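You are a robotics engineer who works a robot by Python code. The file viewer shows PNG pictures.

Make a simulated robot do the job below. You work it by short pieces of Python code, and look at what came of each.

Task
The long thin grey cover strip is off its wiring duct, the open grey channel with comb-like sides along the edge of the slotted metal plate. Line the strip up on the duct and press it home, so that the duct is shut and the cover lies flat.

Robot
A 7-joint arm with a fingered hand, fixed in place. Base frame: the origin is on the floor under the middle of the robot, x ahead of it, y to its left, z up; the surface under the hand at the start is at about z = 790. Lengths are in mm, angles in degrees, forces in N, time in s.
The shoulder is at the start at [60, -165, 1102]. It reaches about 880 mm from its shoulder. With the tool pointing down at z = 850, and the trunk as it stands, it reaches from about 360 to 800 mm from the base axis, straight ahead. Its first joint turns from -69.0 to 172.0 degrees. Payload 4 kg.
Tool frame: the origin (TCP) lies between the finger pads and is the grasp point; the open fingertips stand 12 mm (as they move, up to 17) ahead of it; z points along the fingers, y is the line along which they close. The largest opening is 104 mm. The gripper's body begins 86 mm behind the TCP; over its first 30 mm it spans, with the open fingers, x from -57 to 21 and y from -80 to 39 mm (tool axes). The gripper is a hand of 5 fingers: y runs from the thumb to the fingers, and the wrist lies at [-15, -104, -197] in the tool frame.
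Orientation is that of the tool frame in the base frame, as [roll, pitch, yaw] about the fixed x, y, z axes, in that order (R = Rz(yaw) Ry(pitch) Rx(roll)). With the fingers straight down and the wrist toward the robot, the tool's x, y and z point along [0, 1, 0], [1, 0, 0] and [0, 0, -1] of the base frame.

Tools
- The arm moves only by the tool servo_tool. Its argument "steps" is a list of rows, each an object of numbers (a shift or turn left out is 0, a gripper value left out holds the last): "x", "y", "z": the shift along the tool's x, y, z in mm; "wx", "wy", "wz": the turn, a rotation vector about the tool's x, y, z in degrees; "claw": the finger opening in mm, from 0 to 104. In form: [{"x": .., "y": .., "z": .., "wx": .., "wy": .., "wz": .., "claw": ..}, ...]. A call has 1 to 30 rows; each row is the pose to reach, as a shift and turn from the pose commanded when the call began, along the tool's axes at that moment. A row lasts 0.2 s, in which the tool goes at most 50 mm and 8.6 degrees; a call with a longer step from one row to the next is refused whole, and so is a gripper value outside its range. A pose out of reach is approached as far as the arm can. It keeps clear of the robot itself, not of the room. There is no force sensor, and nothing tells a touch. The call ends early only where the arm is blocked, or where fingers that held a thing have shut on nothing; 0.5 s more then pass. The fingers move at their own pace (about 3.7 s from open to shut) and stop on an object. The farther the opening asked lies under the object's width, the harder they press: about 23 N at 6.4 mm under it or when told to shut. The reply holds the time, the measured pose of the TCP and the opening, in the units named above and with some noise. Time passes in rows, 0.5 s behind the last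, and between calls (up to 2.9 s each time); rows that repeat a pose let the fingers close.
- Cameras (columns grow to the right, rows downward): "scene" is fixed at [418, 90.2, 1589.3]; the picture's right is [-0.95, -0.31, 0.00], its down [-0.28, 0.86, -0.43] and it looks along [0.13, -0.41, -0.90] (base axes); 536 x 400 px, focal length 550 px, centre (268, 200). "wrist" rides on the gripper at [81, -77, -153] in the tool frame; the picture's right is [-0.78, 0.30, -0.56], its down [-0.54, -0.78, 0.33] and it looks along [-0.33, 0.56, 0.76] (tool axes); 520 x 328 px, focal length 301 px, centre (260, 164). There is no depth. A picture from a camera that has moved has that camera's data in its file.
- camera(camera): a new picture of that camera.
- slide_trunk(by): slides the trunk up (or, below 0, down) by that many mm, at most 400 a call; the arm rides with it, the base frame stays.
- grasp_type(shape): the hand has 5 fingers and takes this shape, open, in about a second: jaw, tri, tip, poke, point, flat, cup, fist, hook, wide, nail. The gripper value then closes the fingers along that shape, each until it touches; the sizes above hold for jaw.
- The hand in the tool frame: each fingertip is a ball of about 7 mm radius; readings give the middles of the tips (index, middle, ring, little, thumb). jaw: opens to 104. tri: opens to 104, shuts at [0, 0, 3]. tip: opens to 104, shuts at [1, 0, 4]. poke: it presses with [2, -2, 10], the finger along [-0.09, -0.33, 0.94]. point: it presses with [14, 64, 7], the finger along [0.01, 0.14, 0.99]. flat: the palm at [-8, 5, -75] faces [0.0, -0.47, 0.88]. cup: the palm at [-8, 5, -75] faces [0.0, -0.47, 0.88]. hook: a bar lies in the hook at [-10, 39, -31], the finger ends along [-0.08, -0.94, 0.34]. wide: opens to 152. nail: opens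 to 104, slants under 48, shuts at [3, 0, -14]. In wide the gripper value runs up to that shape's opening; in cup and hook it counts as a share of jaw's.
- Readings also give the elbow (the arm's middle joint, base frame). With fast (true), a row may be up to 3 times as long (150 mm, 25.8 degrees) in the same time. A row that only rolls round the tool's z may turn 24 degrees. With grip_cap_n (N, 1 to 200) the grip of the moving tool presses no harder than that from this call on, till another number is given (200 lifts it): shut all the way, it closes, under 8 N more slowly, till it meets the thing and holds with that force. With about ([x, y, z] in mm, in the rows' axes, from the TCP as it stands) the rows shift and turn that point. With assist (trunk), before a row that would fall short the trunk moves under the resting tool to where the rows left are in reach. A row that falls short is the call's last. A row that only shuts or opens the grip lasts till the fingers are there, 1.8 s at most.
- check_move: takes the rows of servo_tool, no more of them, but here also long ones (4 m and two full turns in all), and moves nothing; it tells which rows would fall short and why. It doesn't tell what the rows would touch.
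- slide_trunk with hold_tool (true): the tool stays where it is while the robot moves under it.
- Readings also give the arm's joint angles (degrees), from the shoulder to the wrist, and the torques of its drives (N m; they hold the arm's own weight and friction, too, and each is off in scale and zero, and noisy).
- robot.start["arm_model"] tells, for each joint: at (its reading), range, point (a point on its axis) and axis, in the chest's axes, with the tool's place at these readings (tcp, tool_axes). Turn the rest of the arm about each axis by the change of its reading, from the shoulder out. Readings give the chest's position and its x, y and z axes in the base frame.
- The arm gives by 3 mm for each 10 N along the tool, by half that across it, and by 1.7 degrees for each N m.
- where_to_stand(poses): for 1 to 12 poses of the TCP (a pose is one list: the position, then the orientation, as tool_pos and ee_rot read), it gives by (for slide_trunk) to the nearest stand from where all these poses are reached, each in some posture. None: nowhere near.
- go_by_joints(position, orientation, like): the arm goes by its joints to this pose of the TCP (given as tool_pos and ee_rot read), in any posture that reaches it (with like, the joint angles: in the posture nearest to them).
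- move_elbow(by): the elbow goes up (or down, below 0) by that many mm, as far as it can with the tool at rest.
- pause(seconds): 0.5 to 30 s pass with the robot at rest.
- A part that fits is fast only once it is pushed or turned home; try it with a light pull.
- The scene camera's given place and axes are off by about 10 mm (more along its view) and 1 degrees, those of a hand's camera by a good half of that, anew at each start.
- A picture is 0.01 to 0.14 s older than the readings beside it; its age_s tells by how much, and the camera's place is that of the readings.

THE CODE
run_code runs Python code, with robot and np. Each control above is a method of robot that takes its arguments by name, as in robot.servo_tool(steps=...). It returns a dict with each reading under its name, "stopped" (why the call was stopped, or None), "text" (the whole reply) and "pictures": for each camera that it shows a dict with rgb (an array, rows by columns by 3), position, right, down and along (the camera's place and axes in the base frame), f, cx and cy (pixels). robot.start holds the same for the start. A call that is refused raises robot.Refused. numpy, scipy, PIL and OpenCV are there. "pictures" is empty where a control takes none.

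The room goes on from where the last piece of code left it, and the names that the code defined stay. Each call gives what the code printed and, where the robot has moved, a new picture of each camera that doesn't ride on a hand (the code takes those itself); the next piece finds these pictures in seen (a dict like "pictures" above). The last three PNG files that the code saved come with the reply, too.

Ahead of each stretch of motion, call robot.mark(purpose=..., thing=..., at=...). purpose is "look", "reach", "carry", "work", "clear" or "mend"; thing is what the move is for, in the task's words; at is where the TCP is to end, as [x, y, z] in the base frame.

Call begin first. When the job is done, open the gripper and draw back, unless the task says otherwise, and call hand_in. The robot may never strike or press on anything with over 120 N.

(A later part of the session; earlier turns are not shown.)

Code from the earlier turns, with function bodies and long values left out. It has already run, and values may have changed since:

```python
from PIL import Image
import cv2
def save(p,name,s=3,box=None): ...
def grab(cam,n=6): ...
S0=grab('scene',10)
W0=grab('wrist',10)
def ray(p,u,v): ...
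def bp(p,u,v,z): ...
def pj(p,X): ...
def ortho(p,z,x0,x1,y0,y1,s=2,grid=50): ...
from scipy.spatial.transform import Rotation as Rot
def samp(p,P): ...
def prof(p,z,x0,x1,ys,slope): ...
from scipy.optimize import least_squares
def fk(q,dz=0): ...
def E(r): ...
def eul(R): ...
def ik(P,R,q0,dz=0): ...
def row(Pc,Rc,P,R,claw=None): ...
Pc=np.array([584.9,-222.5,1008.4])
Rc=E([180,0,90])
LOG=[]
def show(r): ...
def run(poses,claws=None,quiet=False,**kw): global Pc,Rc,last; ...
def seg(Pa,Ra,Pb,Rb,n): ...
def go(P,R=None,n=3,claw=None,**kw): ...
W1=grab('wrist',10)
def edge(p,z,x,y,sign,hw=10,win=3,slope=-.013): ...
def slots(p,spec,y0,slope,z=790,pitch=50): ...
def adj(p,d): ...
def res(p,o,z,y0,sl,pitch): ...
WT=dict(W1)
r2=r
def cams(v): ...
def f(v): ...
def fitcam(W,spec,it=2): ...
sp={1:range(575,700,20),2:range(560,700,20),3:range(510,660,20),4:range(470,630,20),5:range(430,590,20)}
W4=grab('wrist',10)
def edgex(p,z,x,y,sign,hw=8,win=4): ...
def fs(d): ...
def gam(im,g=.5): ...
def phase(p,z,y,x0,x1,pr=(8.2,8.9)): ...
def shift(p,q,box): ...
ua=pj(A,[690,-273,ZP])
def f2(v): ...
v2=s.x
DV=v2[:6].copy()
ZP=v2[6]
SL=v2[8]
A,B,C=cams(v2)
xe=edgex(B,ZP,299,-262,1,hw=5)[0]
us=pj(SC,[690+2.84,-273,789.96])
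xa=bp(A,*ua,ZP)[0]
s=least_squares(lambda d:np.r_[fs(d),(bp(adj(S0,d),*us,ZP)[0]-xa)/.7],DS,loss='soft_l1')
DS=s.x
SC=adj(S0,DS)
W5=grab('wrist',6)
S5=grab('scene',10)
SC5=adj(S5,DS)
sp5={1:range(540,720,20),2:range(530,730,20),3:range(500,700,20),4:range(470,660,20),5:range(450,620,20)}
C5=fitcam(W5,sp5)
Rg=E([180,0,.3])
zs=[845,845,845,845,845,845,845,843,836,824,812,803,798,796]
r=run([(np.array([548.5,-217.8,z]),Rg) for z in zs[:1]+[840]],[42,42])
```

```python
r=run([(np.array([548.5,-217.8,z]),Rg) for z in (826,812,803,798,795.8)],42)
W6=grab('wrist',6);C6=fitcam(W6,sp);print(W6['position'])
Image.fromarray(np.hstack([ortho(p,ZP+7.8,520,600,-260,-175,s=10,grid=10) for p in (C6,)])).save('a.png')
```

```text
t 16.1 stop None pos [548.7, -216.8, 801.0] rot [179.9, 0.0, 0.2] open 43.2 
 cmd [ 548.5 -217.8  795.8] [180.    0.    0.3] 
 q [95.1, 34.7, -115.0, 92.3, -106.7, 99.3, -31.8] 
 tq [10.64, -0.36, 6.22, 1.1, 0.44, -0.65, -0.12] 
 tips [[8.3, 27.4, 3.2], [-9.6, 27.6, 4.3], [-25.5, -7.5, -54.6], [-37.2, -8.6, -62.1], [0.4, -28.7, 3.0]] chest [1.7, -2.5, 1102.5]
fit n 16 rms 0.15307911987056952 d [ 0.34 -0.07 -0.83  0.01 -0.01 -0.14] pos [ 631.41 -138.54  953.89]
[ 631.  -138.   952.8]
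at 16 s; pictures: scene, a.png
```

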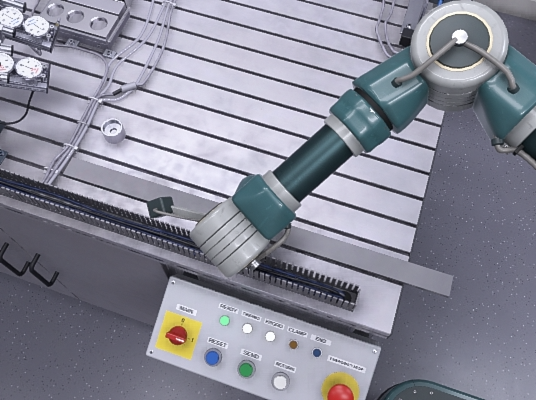

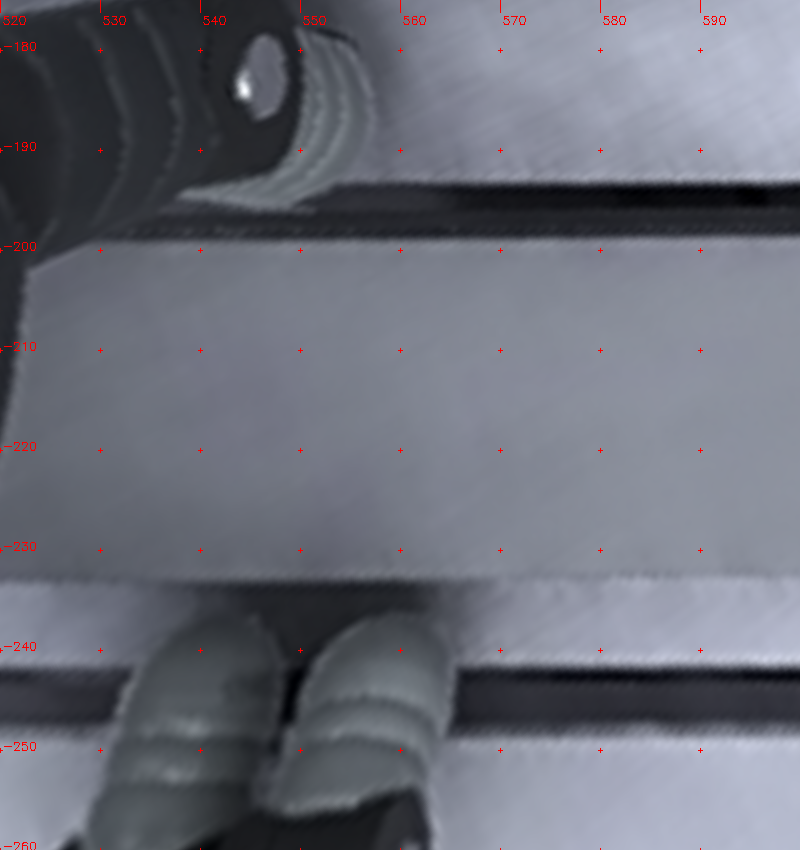

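```python
WTc=adj(WT,DV)
sets=[(W0,robot.start['fingertips']),(W1,LOG[0][2]['fingertips']),(W4,LOG[3][2]['fingertips']),(W5,LOG[5][2]['fingertips']),(W6,last['fingertips'])]
rows=[]
for fi,rad in ((0,6.5),(4,7.8)):
  ims=[]
  for W,T in sets:
    X=np.array(T[fi]);uv=pj(WTc,X);u0,v0=(uv-25).astype(int)
    im=cv2.copyMakeBorder(W['rgb'].astype(np.uint8),0,40,0,0,cv2.BORDER_CONSTANT)[v0:v0+50,u0:u0+50]
    im=gam(cv2.resize(im,None,fx=7,fy=7,interpolation=cv2.INTER_CUBIC),.7)
    d=X-WTc['position'];d/=np.linalg.norm(d);e1=np.cross(d,[0,0,1]);e1/=np.linalg.norm(e1);e2=np.cross(d,e1)
    for t in np.linspace(0,2*np.pi,40):
        q=(pj(WTc,X+rad*(np.cos(t)*e1+np.sin(t)*e2))-[u0,v0])*7;cv2.circle(im,tuple(q.astype(int)),1,(255,0,0),-1)
    ims.append(im)
  rows.append(np.hstack(ims))
Image.fromarray(np.vstack(rows)).save('a.png')
def jac(q):
    q=np.array(q,float);p,R,_=fk(q);J=[]
    for i in range(7):
        d=q.copy();d[i]+=.01;p2,R2,_=fk(d);J.append(np.r_[(p2-p)/1000,Rot.from_matrix(R2@R.T).as_rotvec()]/np.radians(.01))
    return np.array(J)
J=jac(last['joint angles']);dt=np.array(last['joint torques'])-np.array(r2['joint torques']);print(J,dt)
print(np.linalg.lstsq(J,-dt,rcond=None)[0],np.linalg.lstsq(J[:,:4],-dt,rcond=None)[0],np.linalg.lstsq(J[:,:3],-dt,rcond=None)[0])
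save(W6,'w.png')
```

```text
[[ 0.3  -0.    0.49 -0.   -1.    0.  ]
 [-0.05 -0.46 -0.    0.09 -0.   -1.  ]
 [ 0.17  0.28  0.24  0.82 -0.57  0.07]
 [-0.23  0.23 -0.05  0.16  0.35  0.92]
 [-0.19  0.1  -0.07  0.52  0.77 -0.38]
 [-0.12 -0.17  0.08 -0.85  0.42 -0.32]
 [ 0.04 -0.01  0.01  0.   -0.61 -0.8 ]] [-3.88 -0.48 -2.19  0.44  0.94 -1.56 -0.19]
[-1.59 -0.39  9.2  -0.31 -0.22 -0.16] [-0.96 -0.78  9.3  -0.22] [-1.09 -1.02  9.36]
at 16 s; pictures: a.png, w.png
```

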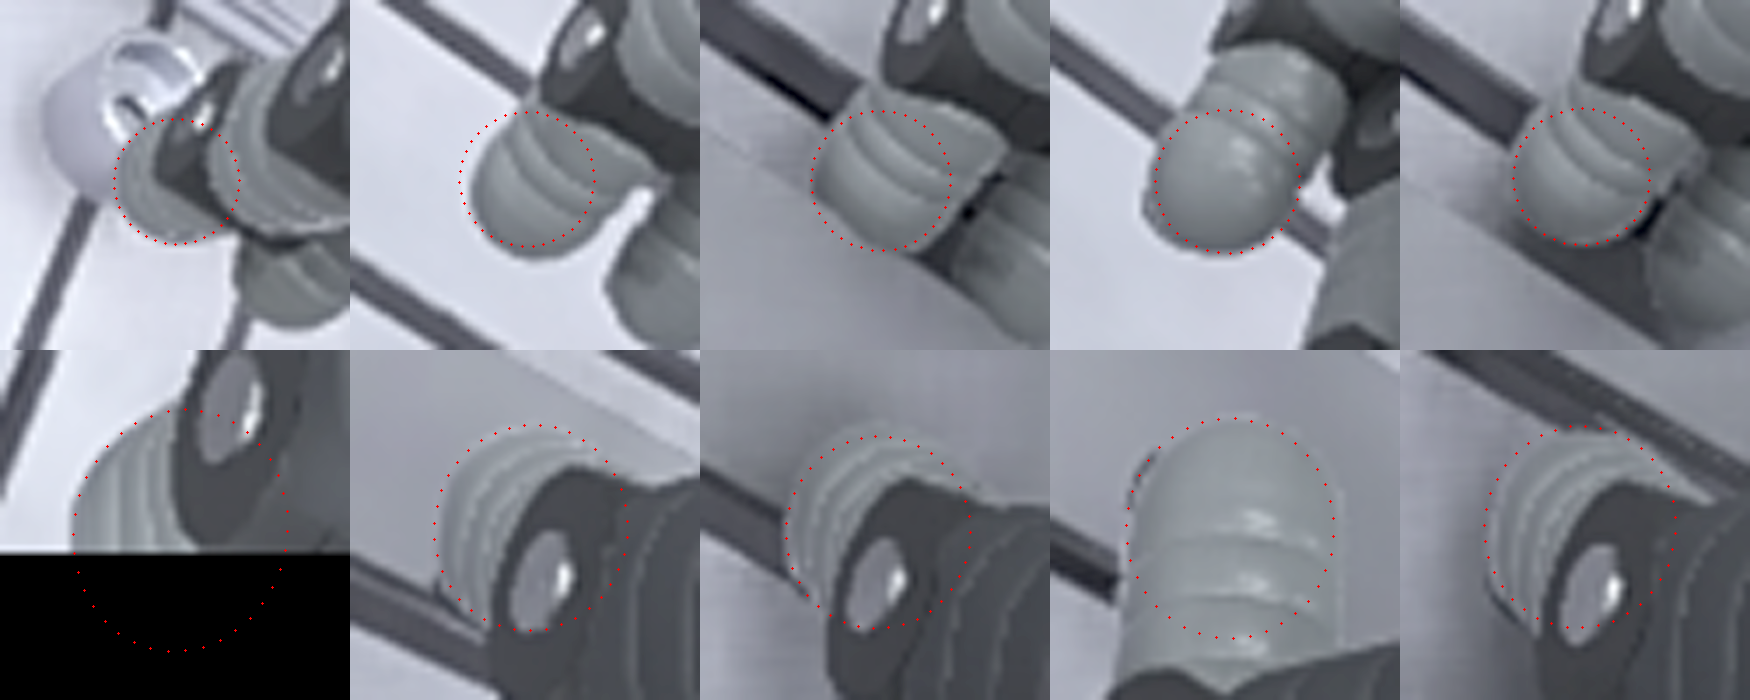

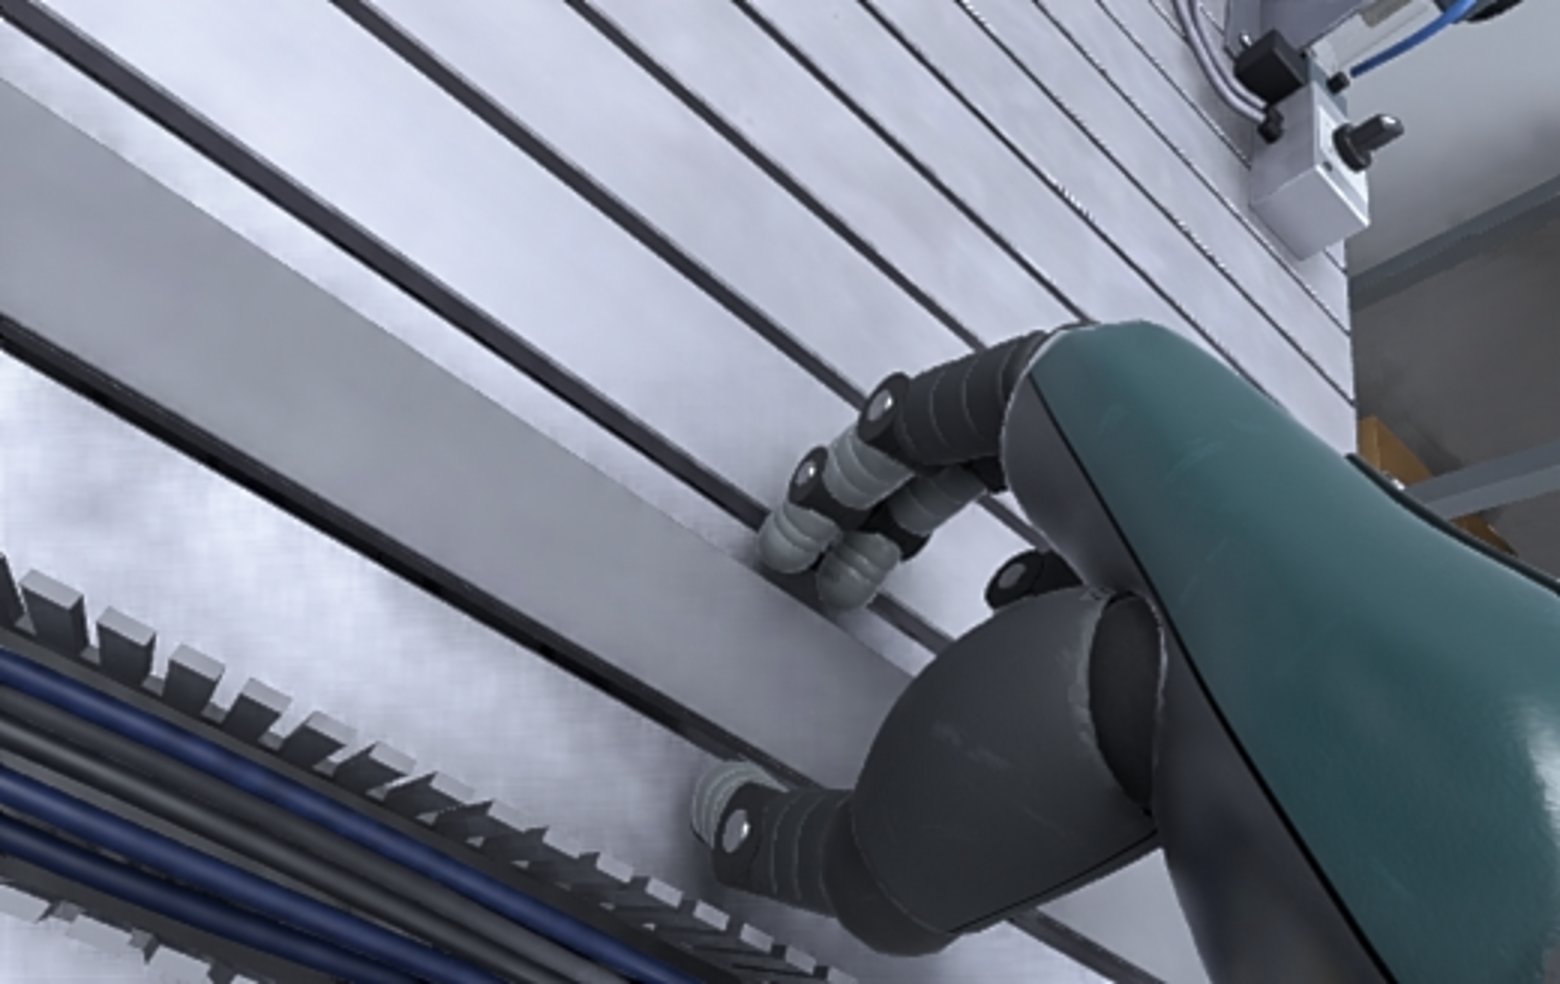

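```python
Rg=E([179,0,.3])
r=run([(np.array([548.5,-217.5,797.2]),Rg)]*5,[38,34,27,27,27],grip_cap_n=10)
W7=grab('wrist',6);C7=fitcam(W7,sp);print(W7['position'])
def force(ref,r=None):
    r=r or last;J=jac(r['joint angles']);dt=np.array(r['joint torques'])-np.array(ref['joint torques'])
    return np.linalg.lstsq(J[:,:3],-dt,rcond=None)[0],np.linalg.lstsq(J,-dt,rcond=None)[0]
print(force(r2))
for x in (590,620,650,680):
    a=edge(C7,ZP+7.8,x,-199,-1,slope=SL,win=3)[0];b=edge(C7,ZP+7.8,x,a-34,-1,slope=SL,win=3)[0];print(x,round(a,2),round(b,2),round(a-b,2))
Image.fromarray(np.hstack([ortho(p,ZP+7.8,520,600,-260,-175,s=10,grid=10) for p in (C6,C7)])).save('a.png')
```

```text
t 17.3 stop None pos [548.6, -213.8, 801.5] rot [179.4, -0.1, 0.2] open 31.7 
 cmd [ 548.5 -217.5  797.2] [179.    0.    0.3] 
 q [95.1, 34.3, -115.1, 92.2, -106.8, 99.6, -31.5] 
 tq [11.42, 0.61, 5.35, 0.47, 0.03, 0.77, -0.09] 
 tips [[8.3, 22.0, 4.4], [-9.9, 22.3, 2.5], [-24.7, -6.3, -63.4], [-36.4, -7.3, -69.1], [0.4, -22.2, 2.2]] chest [2.1, -2.1, 1102.3]
fit n 15 rms 0.14836019203509387 d [-0.03  0.76 -2.79  0.03 -0.03 -0.11] pos [ 631.36 -134.97  954.5 ]
[ 630.5 -136.3  952.4]
(array([0.49, 2.09, 6.82]), array([-1.01,  1.47,  6.82,  0.52, -0.43,  0.02]))
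590 -196.44 -231.57 35.13
620 -196.34 -231.35 35.01
650 -196.28 -231.26 34.98
680 -196.17 -231.17 34.99
at 17 s; pictures: scene, a.png
```

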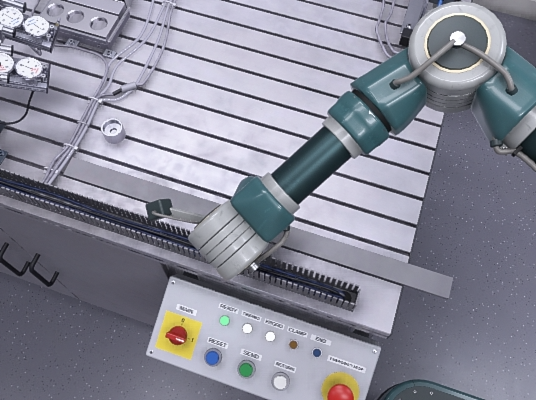

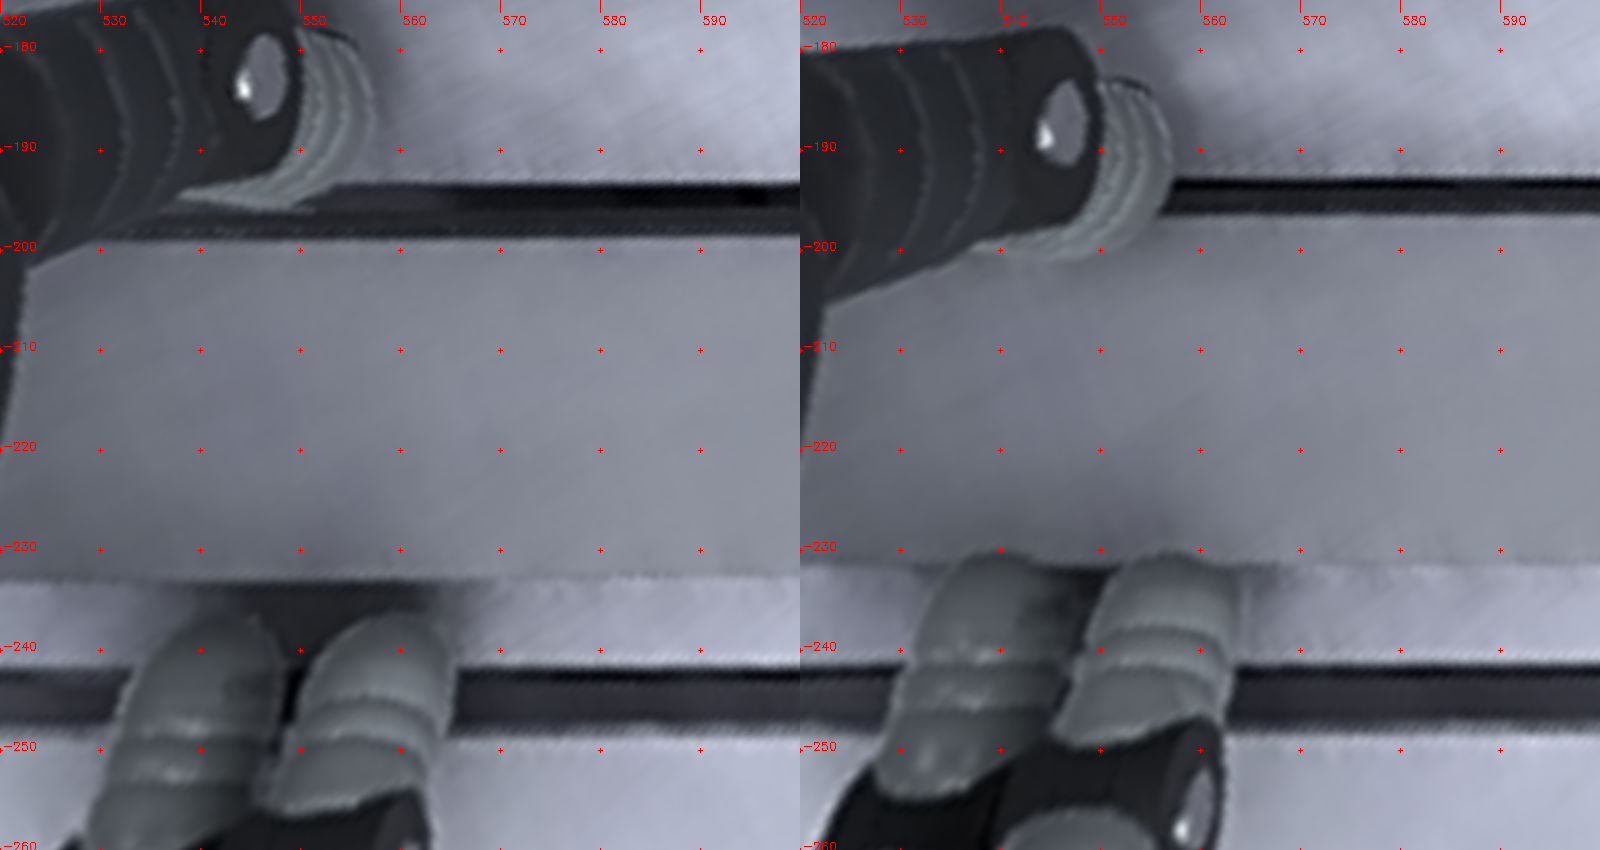

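```python
robot.mark(purpose='carry',thing='cover strip',at=[680,-148,835])
r=run([(np.array([548.5,-216.5,z]),Rg) for z in (801,805,811)])
W8=grab('wrist',6);C8=fitcam(W8,sp);S8=adj(grab('scene',8),DS)
for x in (590,620,650,680):
    a=edge(C8,ZP+17,x,-199,-1,slope=SL,win=4)[0];b=edge(C8,ZP+17,x,a-34,-1,slope=SL,win=3)[0];print(x,round(a,2),round(b,2),round(a-b,2))
def crop(p,box,s): 
    im=Image.fromarray(np.asarray(p['rgb']).astype(np.uint8)).crop(box);return np.array(im.resize((im.width*s,im.height*s),Image.BICUBIC))
Image.fromarray(np.hstack([crop(p,(0,0,340,328),3) for p in (W7,W8)])).save('a.png')
Image.fromarray(np.vstack([ortho(p,ZP+7.8,200,920,-260,-180,s=2.5,grid=50) for p in (SC5,S8)])).save('b.png')
```

```text
t 18.4 stop None pos [547.1, -215.3, 811.7] rot [179.2, 0.1, 0.2] open 26.3 
 cmd [ 548.5 -216.5  811. ] [179.    0.    0.3] 
 q [96.0, 34.6, -114.8, 93.1, -106.2, 100.8, -31.5] 
 tq [14.84, -0.37, 8.89, 0.12, -0.43, 1.19, 0.02] 
 tips [[8.4, 20.5, 2.9], [-7.6, 20.4, 3.2], [-24.9, -3.8, -65.0], [-36.4, -6.2, -69.8], [0.4, -18.2, 1.9]] chest [3.7, -2.3, 1102.4]
fit n 19 rms 0.14965186345749762 d [ 0.51 -0.11 -1.87 -0.   -0.05  0.  ] pos [ 630.34 -135.42  961.18]
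590 -195.4 -228.75 33.35
620 -194.94 -228.1 33.17
650 -195.07 -227.56 32.5
680 -194.95 -227.03 32.08
at 18 s; pictures: scene, b.png
```

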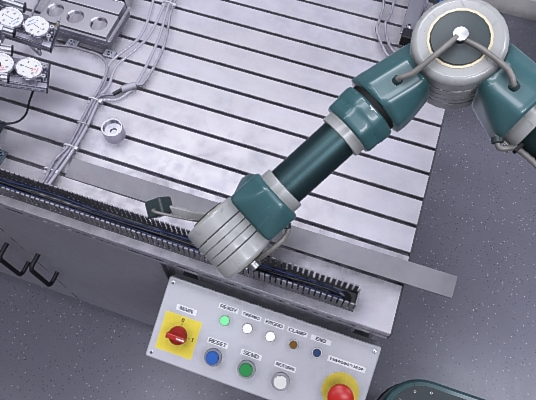

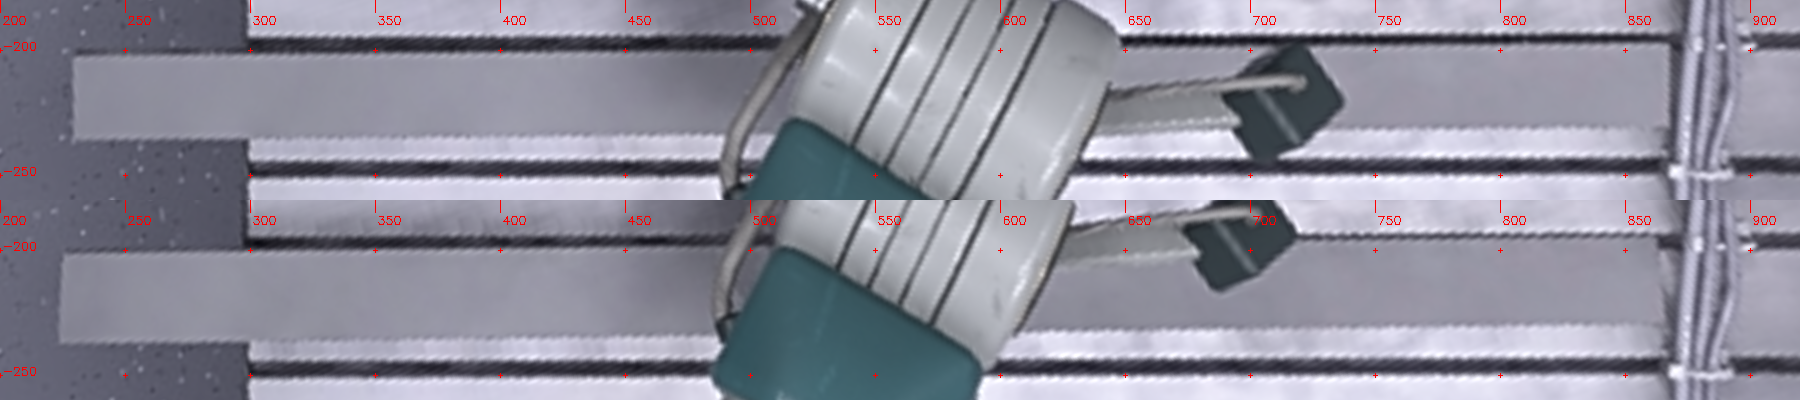

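```python
Image.fromarray(np.hstack([crop(p,(150,130,340,328),5) for p in (W7,W8)])).save('c.png')
for x in (250,280,350,450,660,760,840):
    a=edge(S8,ZP+7.8,x,-199,-1,slope=SL,win=6)[0];b=edge(S8,ZP+7.8,x,a-35,1 if x<300 else -1,slope=SL,win=3)[0];print(x,round(a,2),round(b,2),round(a-b,2))
for x in (590,620,650,680):
    a=edge(C8,ZP+7.8,x,-199,-1,slope=SL,win=4)[0];b=edge(C8,ZP+7.8,x,a-35,-1,slope=SL,win=3)[0];print(x,round(a,2),round(b,2),round(a-b,2))
# nail-shape geometry
def onplane(p,u,v,x): d=ray(p,u,v);return p['position']+d*(x-p['position'][0])/d[0]
print('thumb IP nail',onplane(WTc,731/3,917/3,9.5),'index DIP nail',onplane(WTc,877/3,455/3,8),'tri thumb',onplane(WTc,737/3,828/3,9),'tri idx',onplane(WTc,806/3,472/3,16))
Image.fromarray(gam(np.hstack([crop(W5,(220,235,300,328),10),crop(W5,(260,105,340,198),10)]),.7)).save('w.png')
```

```text
250 -200.92 -236.95 36.03
280 -200.45 -236.83 36.38
350 -199.48 -236.09 36.62
450 -198.46 -234.65 36.18
660 -200.77 -232.42 31.64
760 -195.65 -230.77 35.13
840 -195.12 -229.97 34.84
590 -196.53 -234.15 37.63
620 -196.21 -233.51 37.3
650 -195.88 -232.98 37.1
680 -195.52 -232.44 36.92
thumb IP nail [  9.5  -52.65 -26.86] index DIP nail [  8.    42.26 -21.39] tri thumb [  9.   -38.64 -18.66] tri idx [16.   37.63 -8.33]
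at 18 s; pictures: c.png, w.png
```

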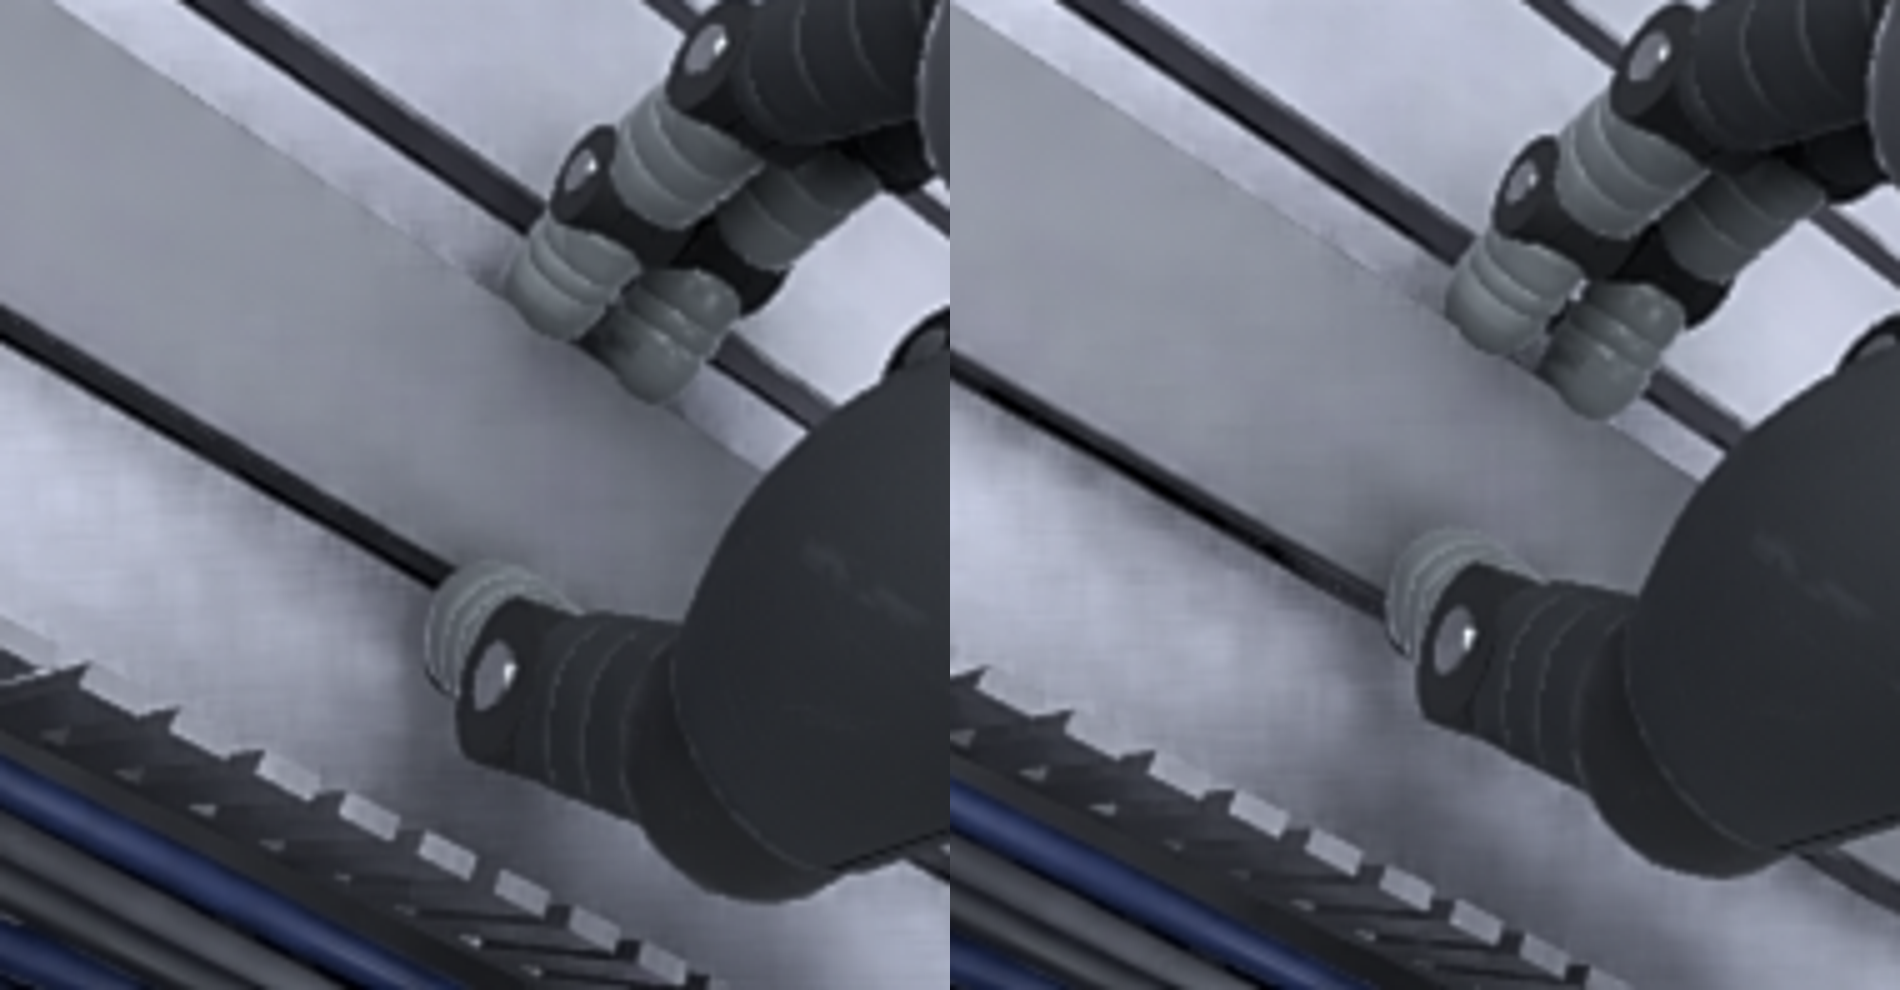

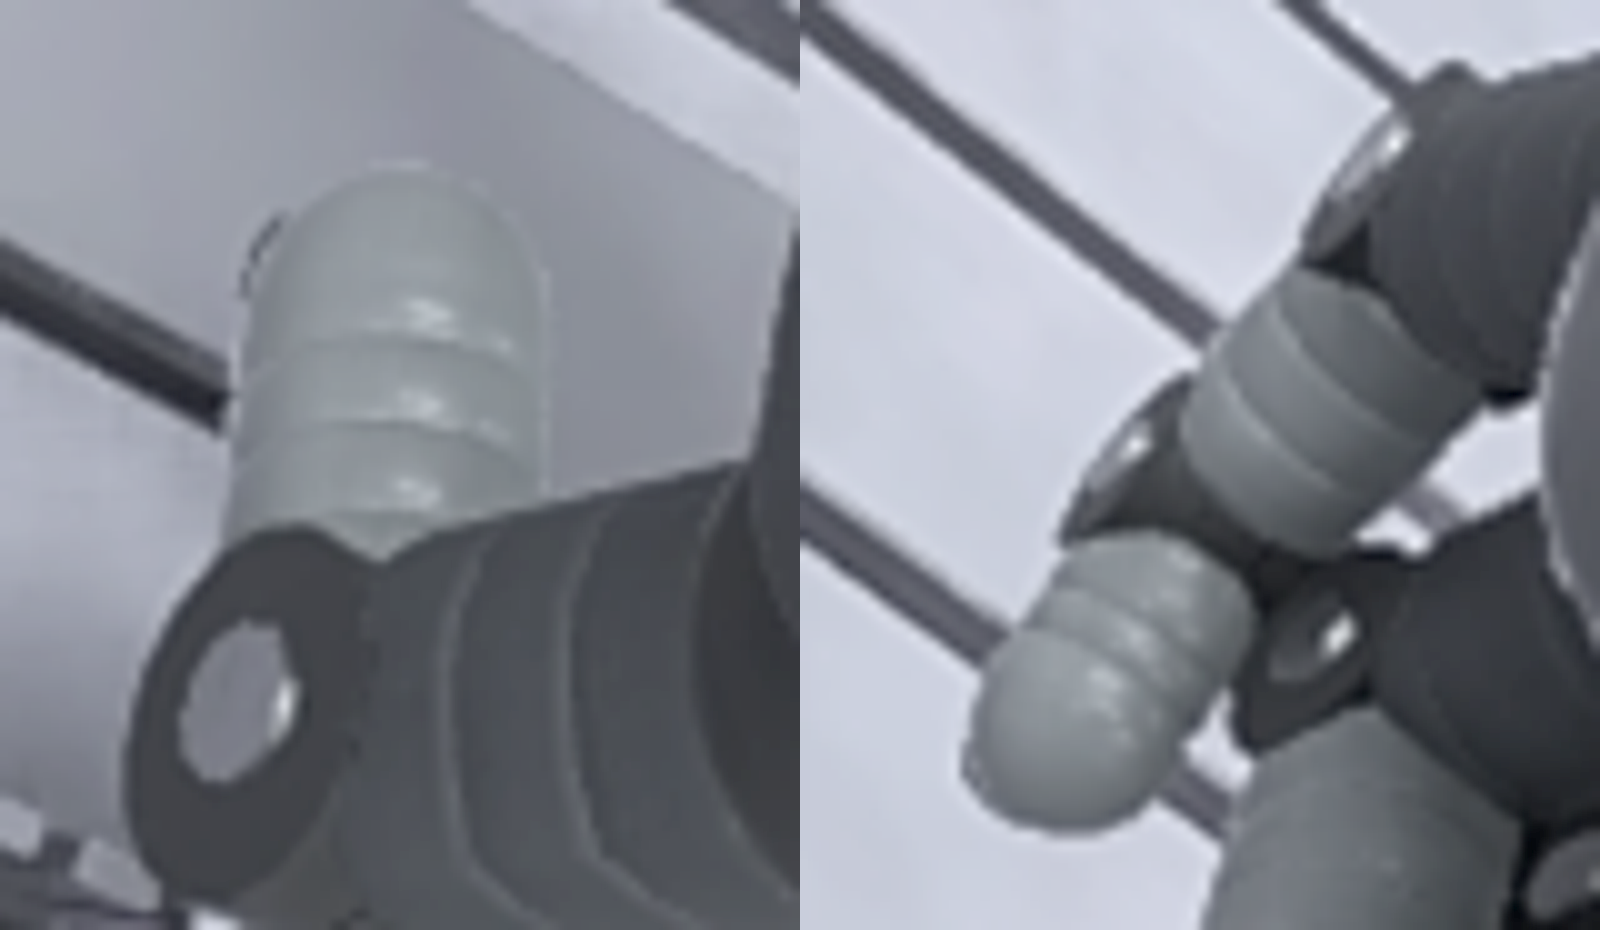

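```python
r=run([(np.array([548.5,-216.5,z]),Rg) for z in (811,811.5,813)],18,grip_cap_n=10)
W9=grab('wrist',6);C9=fitcam(W9,sp);S9=adj(grab('scene',8),DS)
Image.fromarray(np.hstack([crop(p,(150,130,340,328),5) for p in (W8,W9)])).save('c.png')
for x in (250,280,350,450,760,840):
    a=edge(S9,ZP+7.8,x,-199,-1,slope=SL,win=6)[0];b=edge(S9,ZP+7.8,x,a-35,1 if x<300 else -1,slope=SL,win=3)[0];print(x,round(a,2),round(b,2),round(a-b,2))
for x in (590,620,650,680):
    a=edge(C9,ZP+7.8,x,-199,-1,slope=SL,win=4)[0];b=edge(C9,ZP+7.8,x,a-37,-1,slope=SL,win=3)[0];print(x,round(a,2),round(b,2),round(a-b,2))
Image.fromarray(np.vstack([ortho(p,ZP+7.8,200,920,-260,-180,s=2.5,grid=50) for p in (SC5,S8,S9)])).save('b.png')
```

```text
t 19.4 stop None pos [548.1, -214.6, 813.8] rot [179.1, 0.1, 0.1] open 23.6 
 cmd [ 548.5 -216.5  813. ] [179.    0.    0.3] 
 q [96.3, 34.7, -114.7, 93.2, -106.0, 101.1, -31.6] 
 tq [15.02, 0.2, 8.92, 0.73, -0.4, 1.07, -0.07] 
 tips [[7.9, 19.5, 3.9], [-8.3, 18.6, 3.0], [-24.8, -4.8, -64.8], [-36.4, -6.2, -69.8], [0.0, -18.2, 3.2]] chest [3.7, -2.3, 1102.4]
fit n 21 rms 0.13443161902019984 d [ 0.07  0.42 -1.33  0.01 -0.04 -0.07] pos [ 630.31 -135.38  964.06]
250 -202.33 -238.82 36.49
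280 -201.97 -238.35 36.39
350 -200.82 -237.71 36.88
450 -199.56 -235.8 36.24
760 -195.75 -231.11 35.36
840 -195.13 -230.0 34.87
590 -197.06 -235.18 38.12
620 -196.74 -234.5 37.77
650 -196.38 -233.88 37.5
680 -195.91 -233.24 37.33
at 19 s; pictures: scene, c.png, b.png
```

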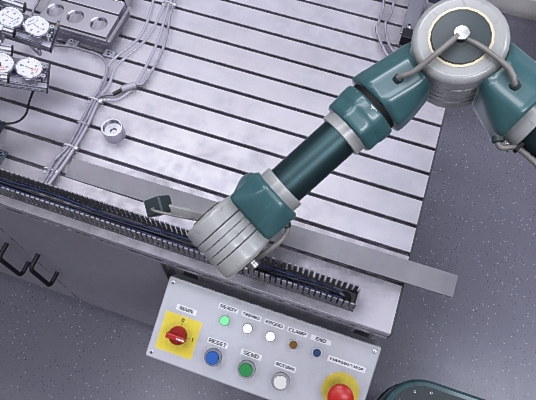

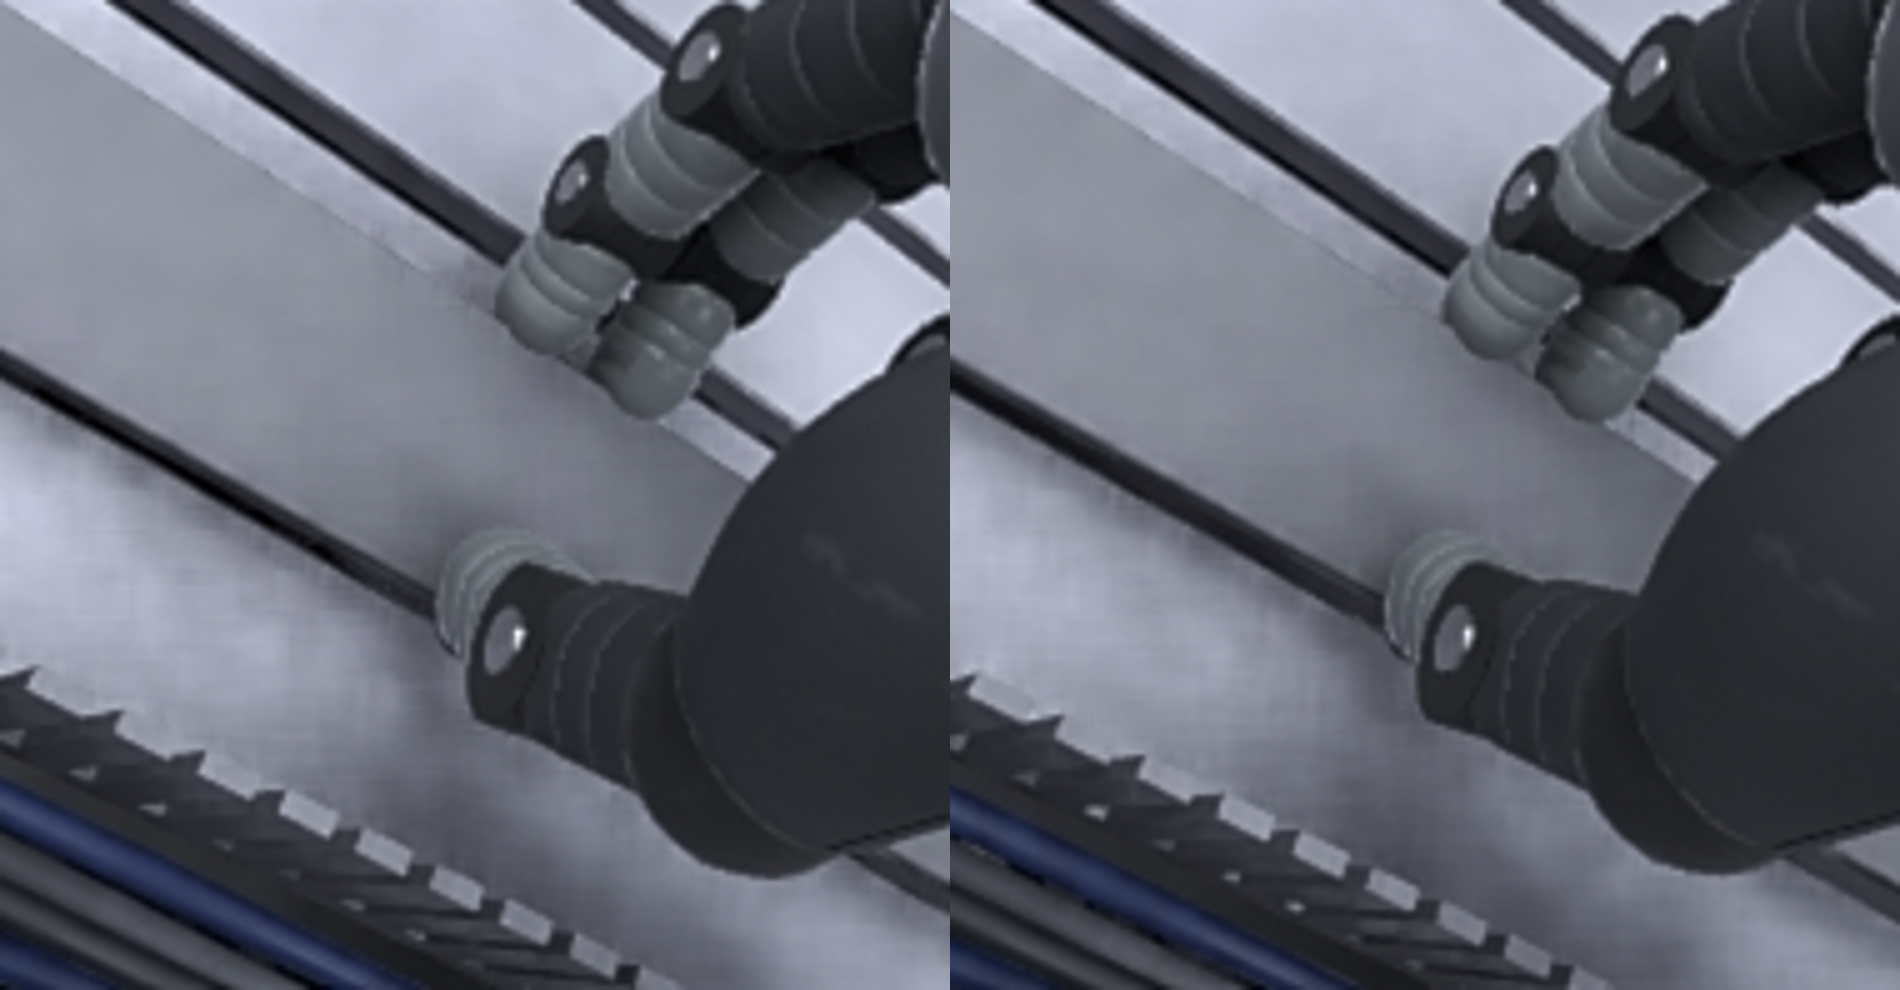

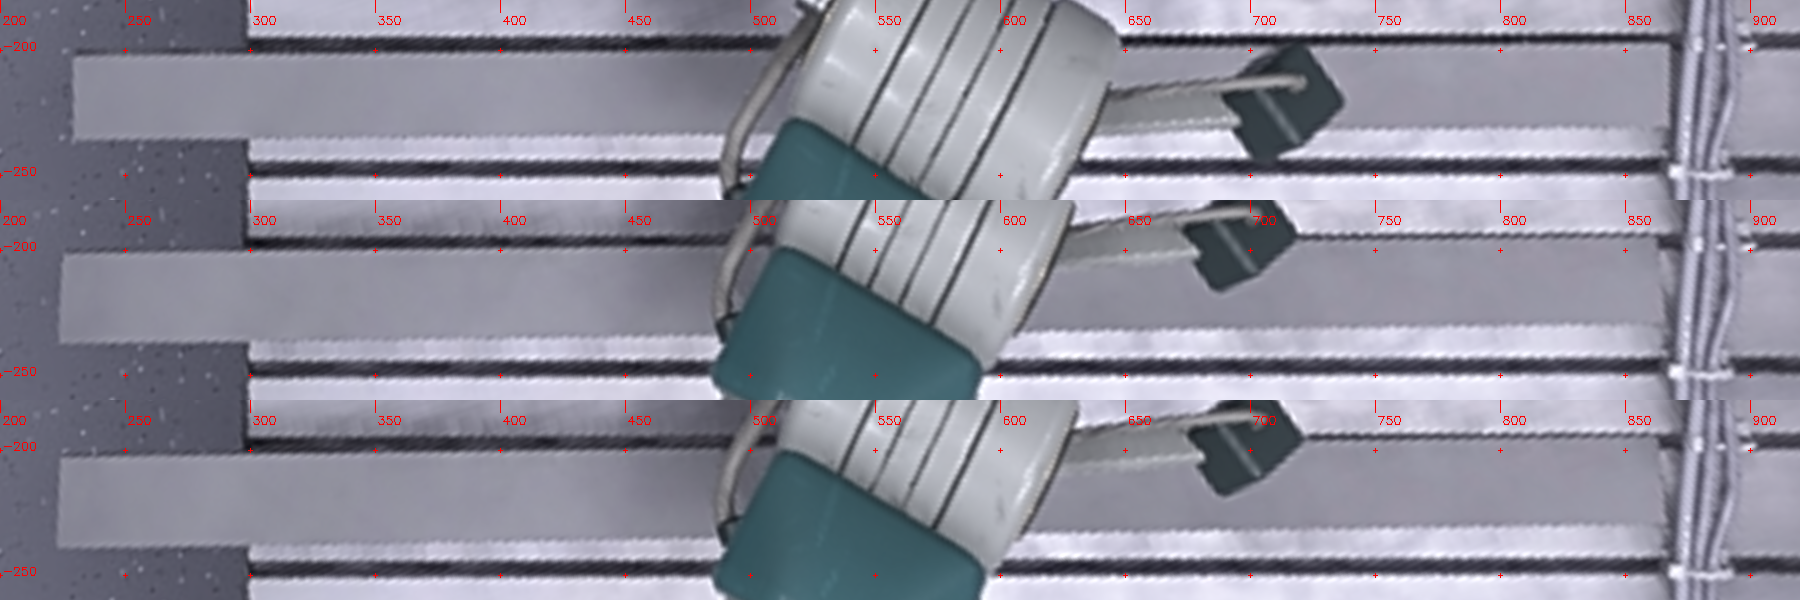

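```python
SW,SLN=33.9,638.5
def Rs(s): return E(s[3:6])
def iedge(p,Pa,Pb,nvec,sign,win):
    # edge of the 3D segment Pa-Pb, searched along nvec (mm); returns pixel, strength, offset
    ts=np.linspace(0,1,40)[None,:,None];ds=np.arange(-win-1,win+1,.1)
    P=Pa*(1-ts)+Pb*ts+ds[:,None,None]*nvec;uv=pj(p,P);h,w=p['rgb'].shape[:2]
    if uv.min()<1 or uv[...,0].max()>w-1 or uv[...,1].max()>h-1: return None
    g=np.gradient(samp(p,P).mean(1))*10
    if sign==0: sign=np.sign(g[10:-10][np.argmax(abs(g[10:-10]))])
    g=g*sign;i=np.argmax(g[10:-10])+10;lo=hi=i
    if g[i]<=0 or i in (10,len(g)-11): return None
    while lo>0 and g[lo-1]>.4*g[i]:lo-=1
    while hi<len(g)-1 and g[hi+1]>.4*g[i]:hi+=1
    ww=g[lo:hi+1]-.4*g[i];d=(ds[lo:hi+1]*ww).sum()/ww.sum()
    return pj(p,(Pa+Pb)/2+d*nvec),g[i],d
def sobs(s,cs,win):
    R=Rs(s);O=[]
    for ci,(p,us,sides) in enumerate(cs):
        for side in sides:
            for u in us:
                e=iedge(p,s[:3]+R@[u-9,side*SW/2,0],s[:3]+R@[u+9,side*SW/2,0],R[:,1],-1 if side>0 else 0,win)
                if e and e[1]>6: O.append((ci,side,u,e[0]))
        if p['f']>500:
            for y in (-9,0,9):
                e=iedge(p,s[:3]+R@[-SLN/2,y-4,0],s[:3]+R@[-SLN/2,y+4,0],R[:,0],0,win+1)
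                if e and e[1]>6: O.append((ci,0,y,e[0]))
    return O
def sres(s,cs,O):
    R=Rs(s);r=[]
    for ci,side,u,uv in O:
        p=cs[ci][0];o=R.T@(p['position']-s[:3]);d=R.T@ray(p,*uv);X=o-d*o[2]/d[2]
        r.append(X[1]-side*SW/2 if side else X[0]+SLN/2)
    return np.array(r)
def sfit(s0,cs,wins=(5,2.5,1.5),sig=(5,5,5,5,3,3),verbose=True):
    s0=np.array(s0,float);s=s0.copy()
    for win in wins:
        O=sobs(s,cs,win);z=least_squares(lambda s:np.r_[sres(s,cs,O)/.15,(s-s0)/sig],s,loss='soft_l1');s=z.x
    if verbose:
        print('strip',s,'+-',np.sqrt(np.diag(np.linalg.inv(z.jac.T@z.jac))))
        print([(o[0],o[1],o[2],round(float(x),1)) for o,x in zip(O,sres(s,cs,O)) if abs(x)>.3],'n',len(O))
    return s
def overlay(p,s,sc=3,box=None):
    im=cv2.resize(p['rgb'].astype(np.uint8),None,fx=sc,fy=sc,interpolation=cv2.INTER_CUBIC);R=Rs(s)
    for side in (1,-1):
        for u in np.linspace(-SLN/2,SLN/2,65):
            X=s[:3]+R@[u,side*SW/2,0]
            if (X-p['position'])@p['along']>20: cv2.circle(im,tuple((pj(p,X)*sc).astype(int)),1,(255,0,0),-1)
    return im if box is None else im[box[1]*sc:box[3]*sc,box[0]*sc:box[2]*sc]
UW=[35,55,75,95,115,130];US=list(range(-305,-80,20))+list(range(195,290,20))
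s9=sfit([548,-213,807,-11,1.7,.3],[(C9,UW,(1,-1)),(S9,US,(1,-1))])
r=go([548.5,-216.5,832],E([179,-1.7,.3]),n=3)
W10=grab('wrist',6);C10=fitcam(W10,sp5);S10=adj(grab('scene',8),DS)
def camR(p): return np.stack([p['right'],p['down'],p['along']],1)
def carry(s,Ca,Cb):
    T=camR(Cb)@camR(Ca).T;return np.r_[Cb['position']+T@(s[:3]-Ca['position']),eul(T@Rs(s))]
s0=carry(s9,C9,C10);print('pred',s0)
s10=sfit(s0,[(C10,UW,(1,-1)),(S10,US,(1,-1))])
Image.fromarray(overlay(C10,s10)).save('a.png');Image.fromarray(overlay(S10,s10,3,(0,100,536,350))).save('b.png')
```

```text
strip [ 562.96 -195.57  849.61  -26.53   17.91   -6.24] +- [0.33 0.49 1.22 3.   0.54 0.24]
[(0, 1, 95, 0.4), (0, 1, 115, 0.5), (0, -1, 35, 0.3), (0, -1, 55, -1.3), (0, -1, 75, 1.3), (1, 1, 275, -0.4), (1, -1, -245, 0.5), (1, -1, -205, -0.6), (1, -1, -185, -1.0), (1, -1, -105, -0.8), (1, -1, -85, 0.8), (1, -1, 195, 0.6), (1, -1, 215, 0.4)] n 40
t 20.3 stop None pos [548.0, -215.0, 832.9] rot [179.2, -1.4, 0.1] open 23.5 
 cmd [ 548.5 -216.5  832. ] [179.   -1.7   0.3] 
 q [98.2, 35.7, -113.9, 95.2, -105.8, 102.2, -30.9] 
 tq [15.07, -0.05, 9.0, 0.48, -0.46, 1.18, 0.05] 
 tips [[7.9, 19.5, 3.9], [-8.3, 18.6, 3.0], [-24.8, -4.8, -64.8], [-36.4, -6.2, -69.8], [0.0, -18.2, 3.2]] chest [3.6, -2.4, 1102.4]
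fit n 25 rms 0.14311081419213692 d [-0.05  0.11 -0.06 -0.03 -0.01 -0.13] pos [ 625.35 -136.1   985.85]
pred [ 560.65 -195.61  869.52  -26.1    16.56   -6.26]
strip [ 553.71 -212.48  833.07  -21.93   10.86   -3.66] +- [0.81 1.1  2.63 7.4  0.99 0.45]
[(0, -1, 95, 0.8), (0, -1, 130, -0.5), (1, 1, -205, -1.1), (1, 1, -185, -0.7), (1, 1, -125, 0.7), (1, 1, -105, 1.1), (1, -1, -305, -0.4), (1, -1, -225, 0.7), (1, -1, -205, 0.4), (1, -1, -105, -0.5), (1, -1, -85, -0.7), (1, -1, 195, 0.7), (1, -1, 215, 0.3), (1, -1, 275, -0.6), (1, 0, -9, 0.5), (1, 0, 9, -0.3)] n 28
at 20 s; pictures: scene, a.png, b.png
```

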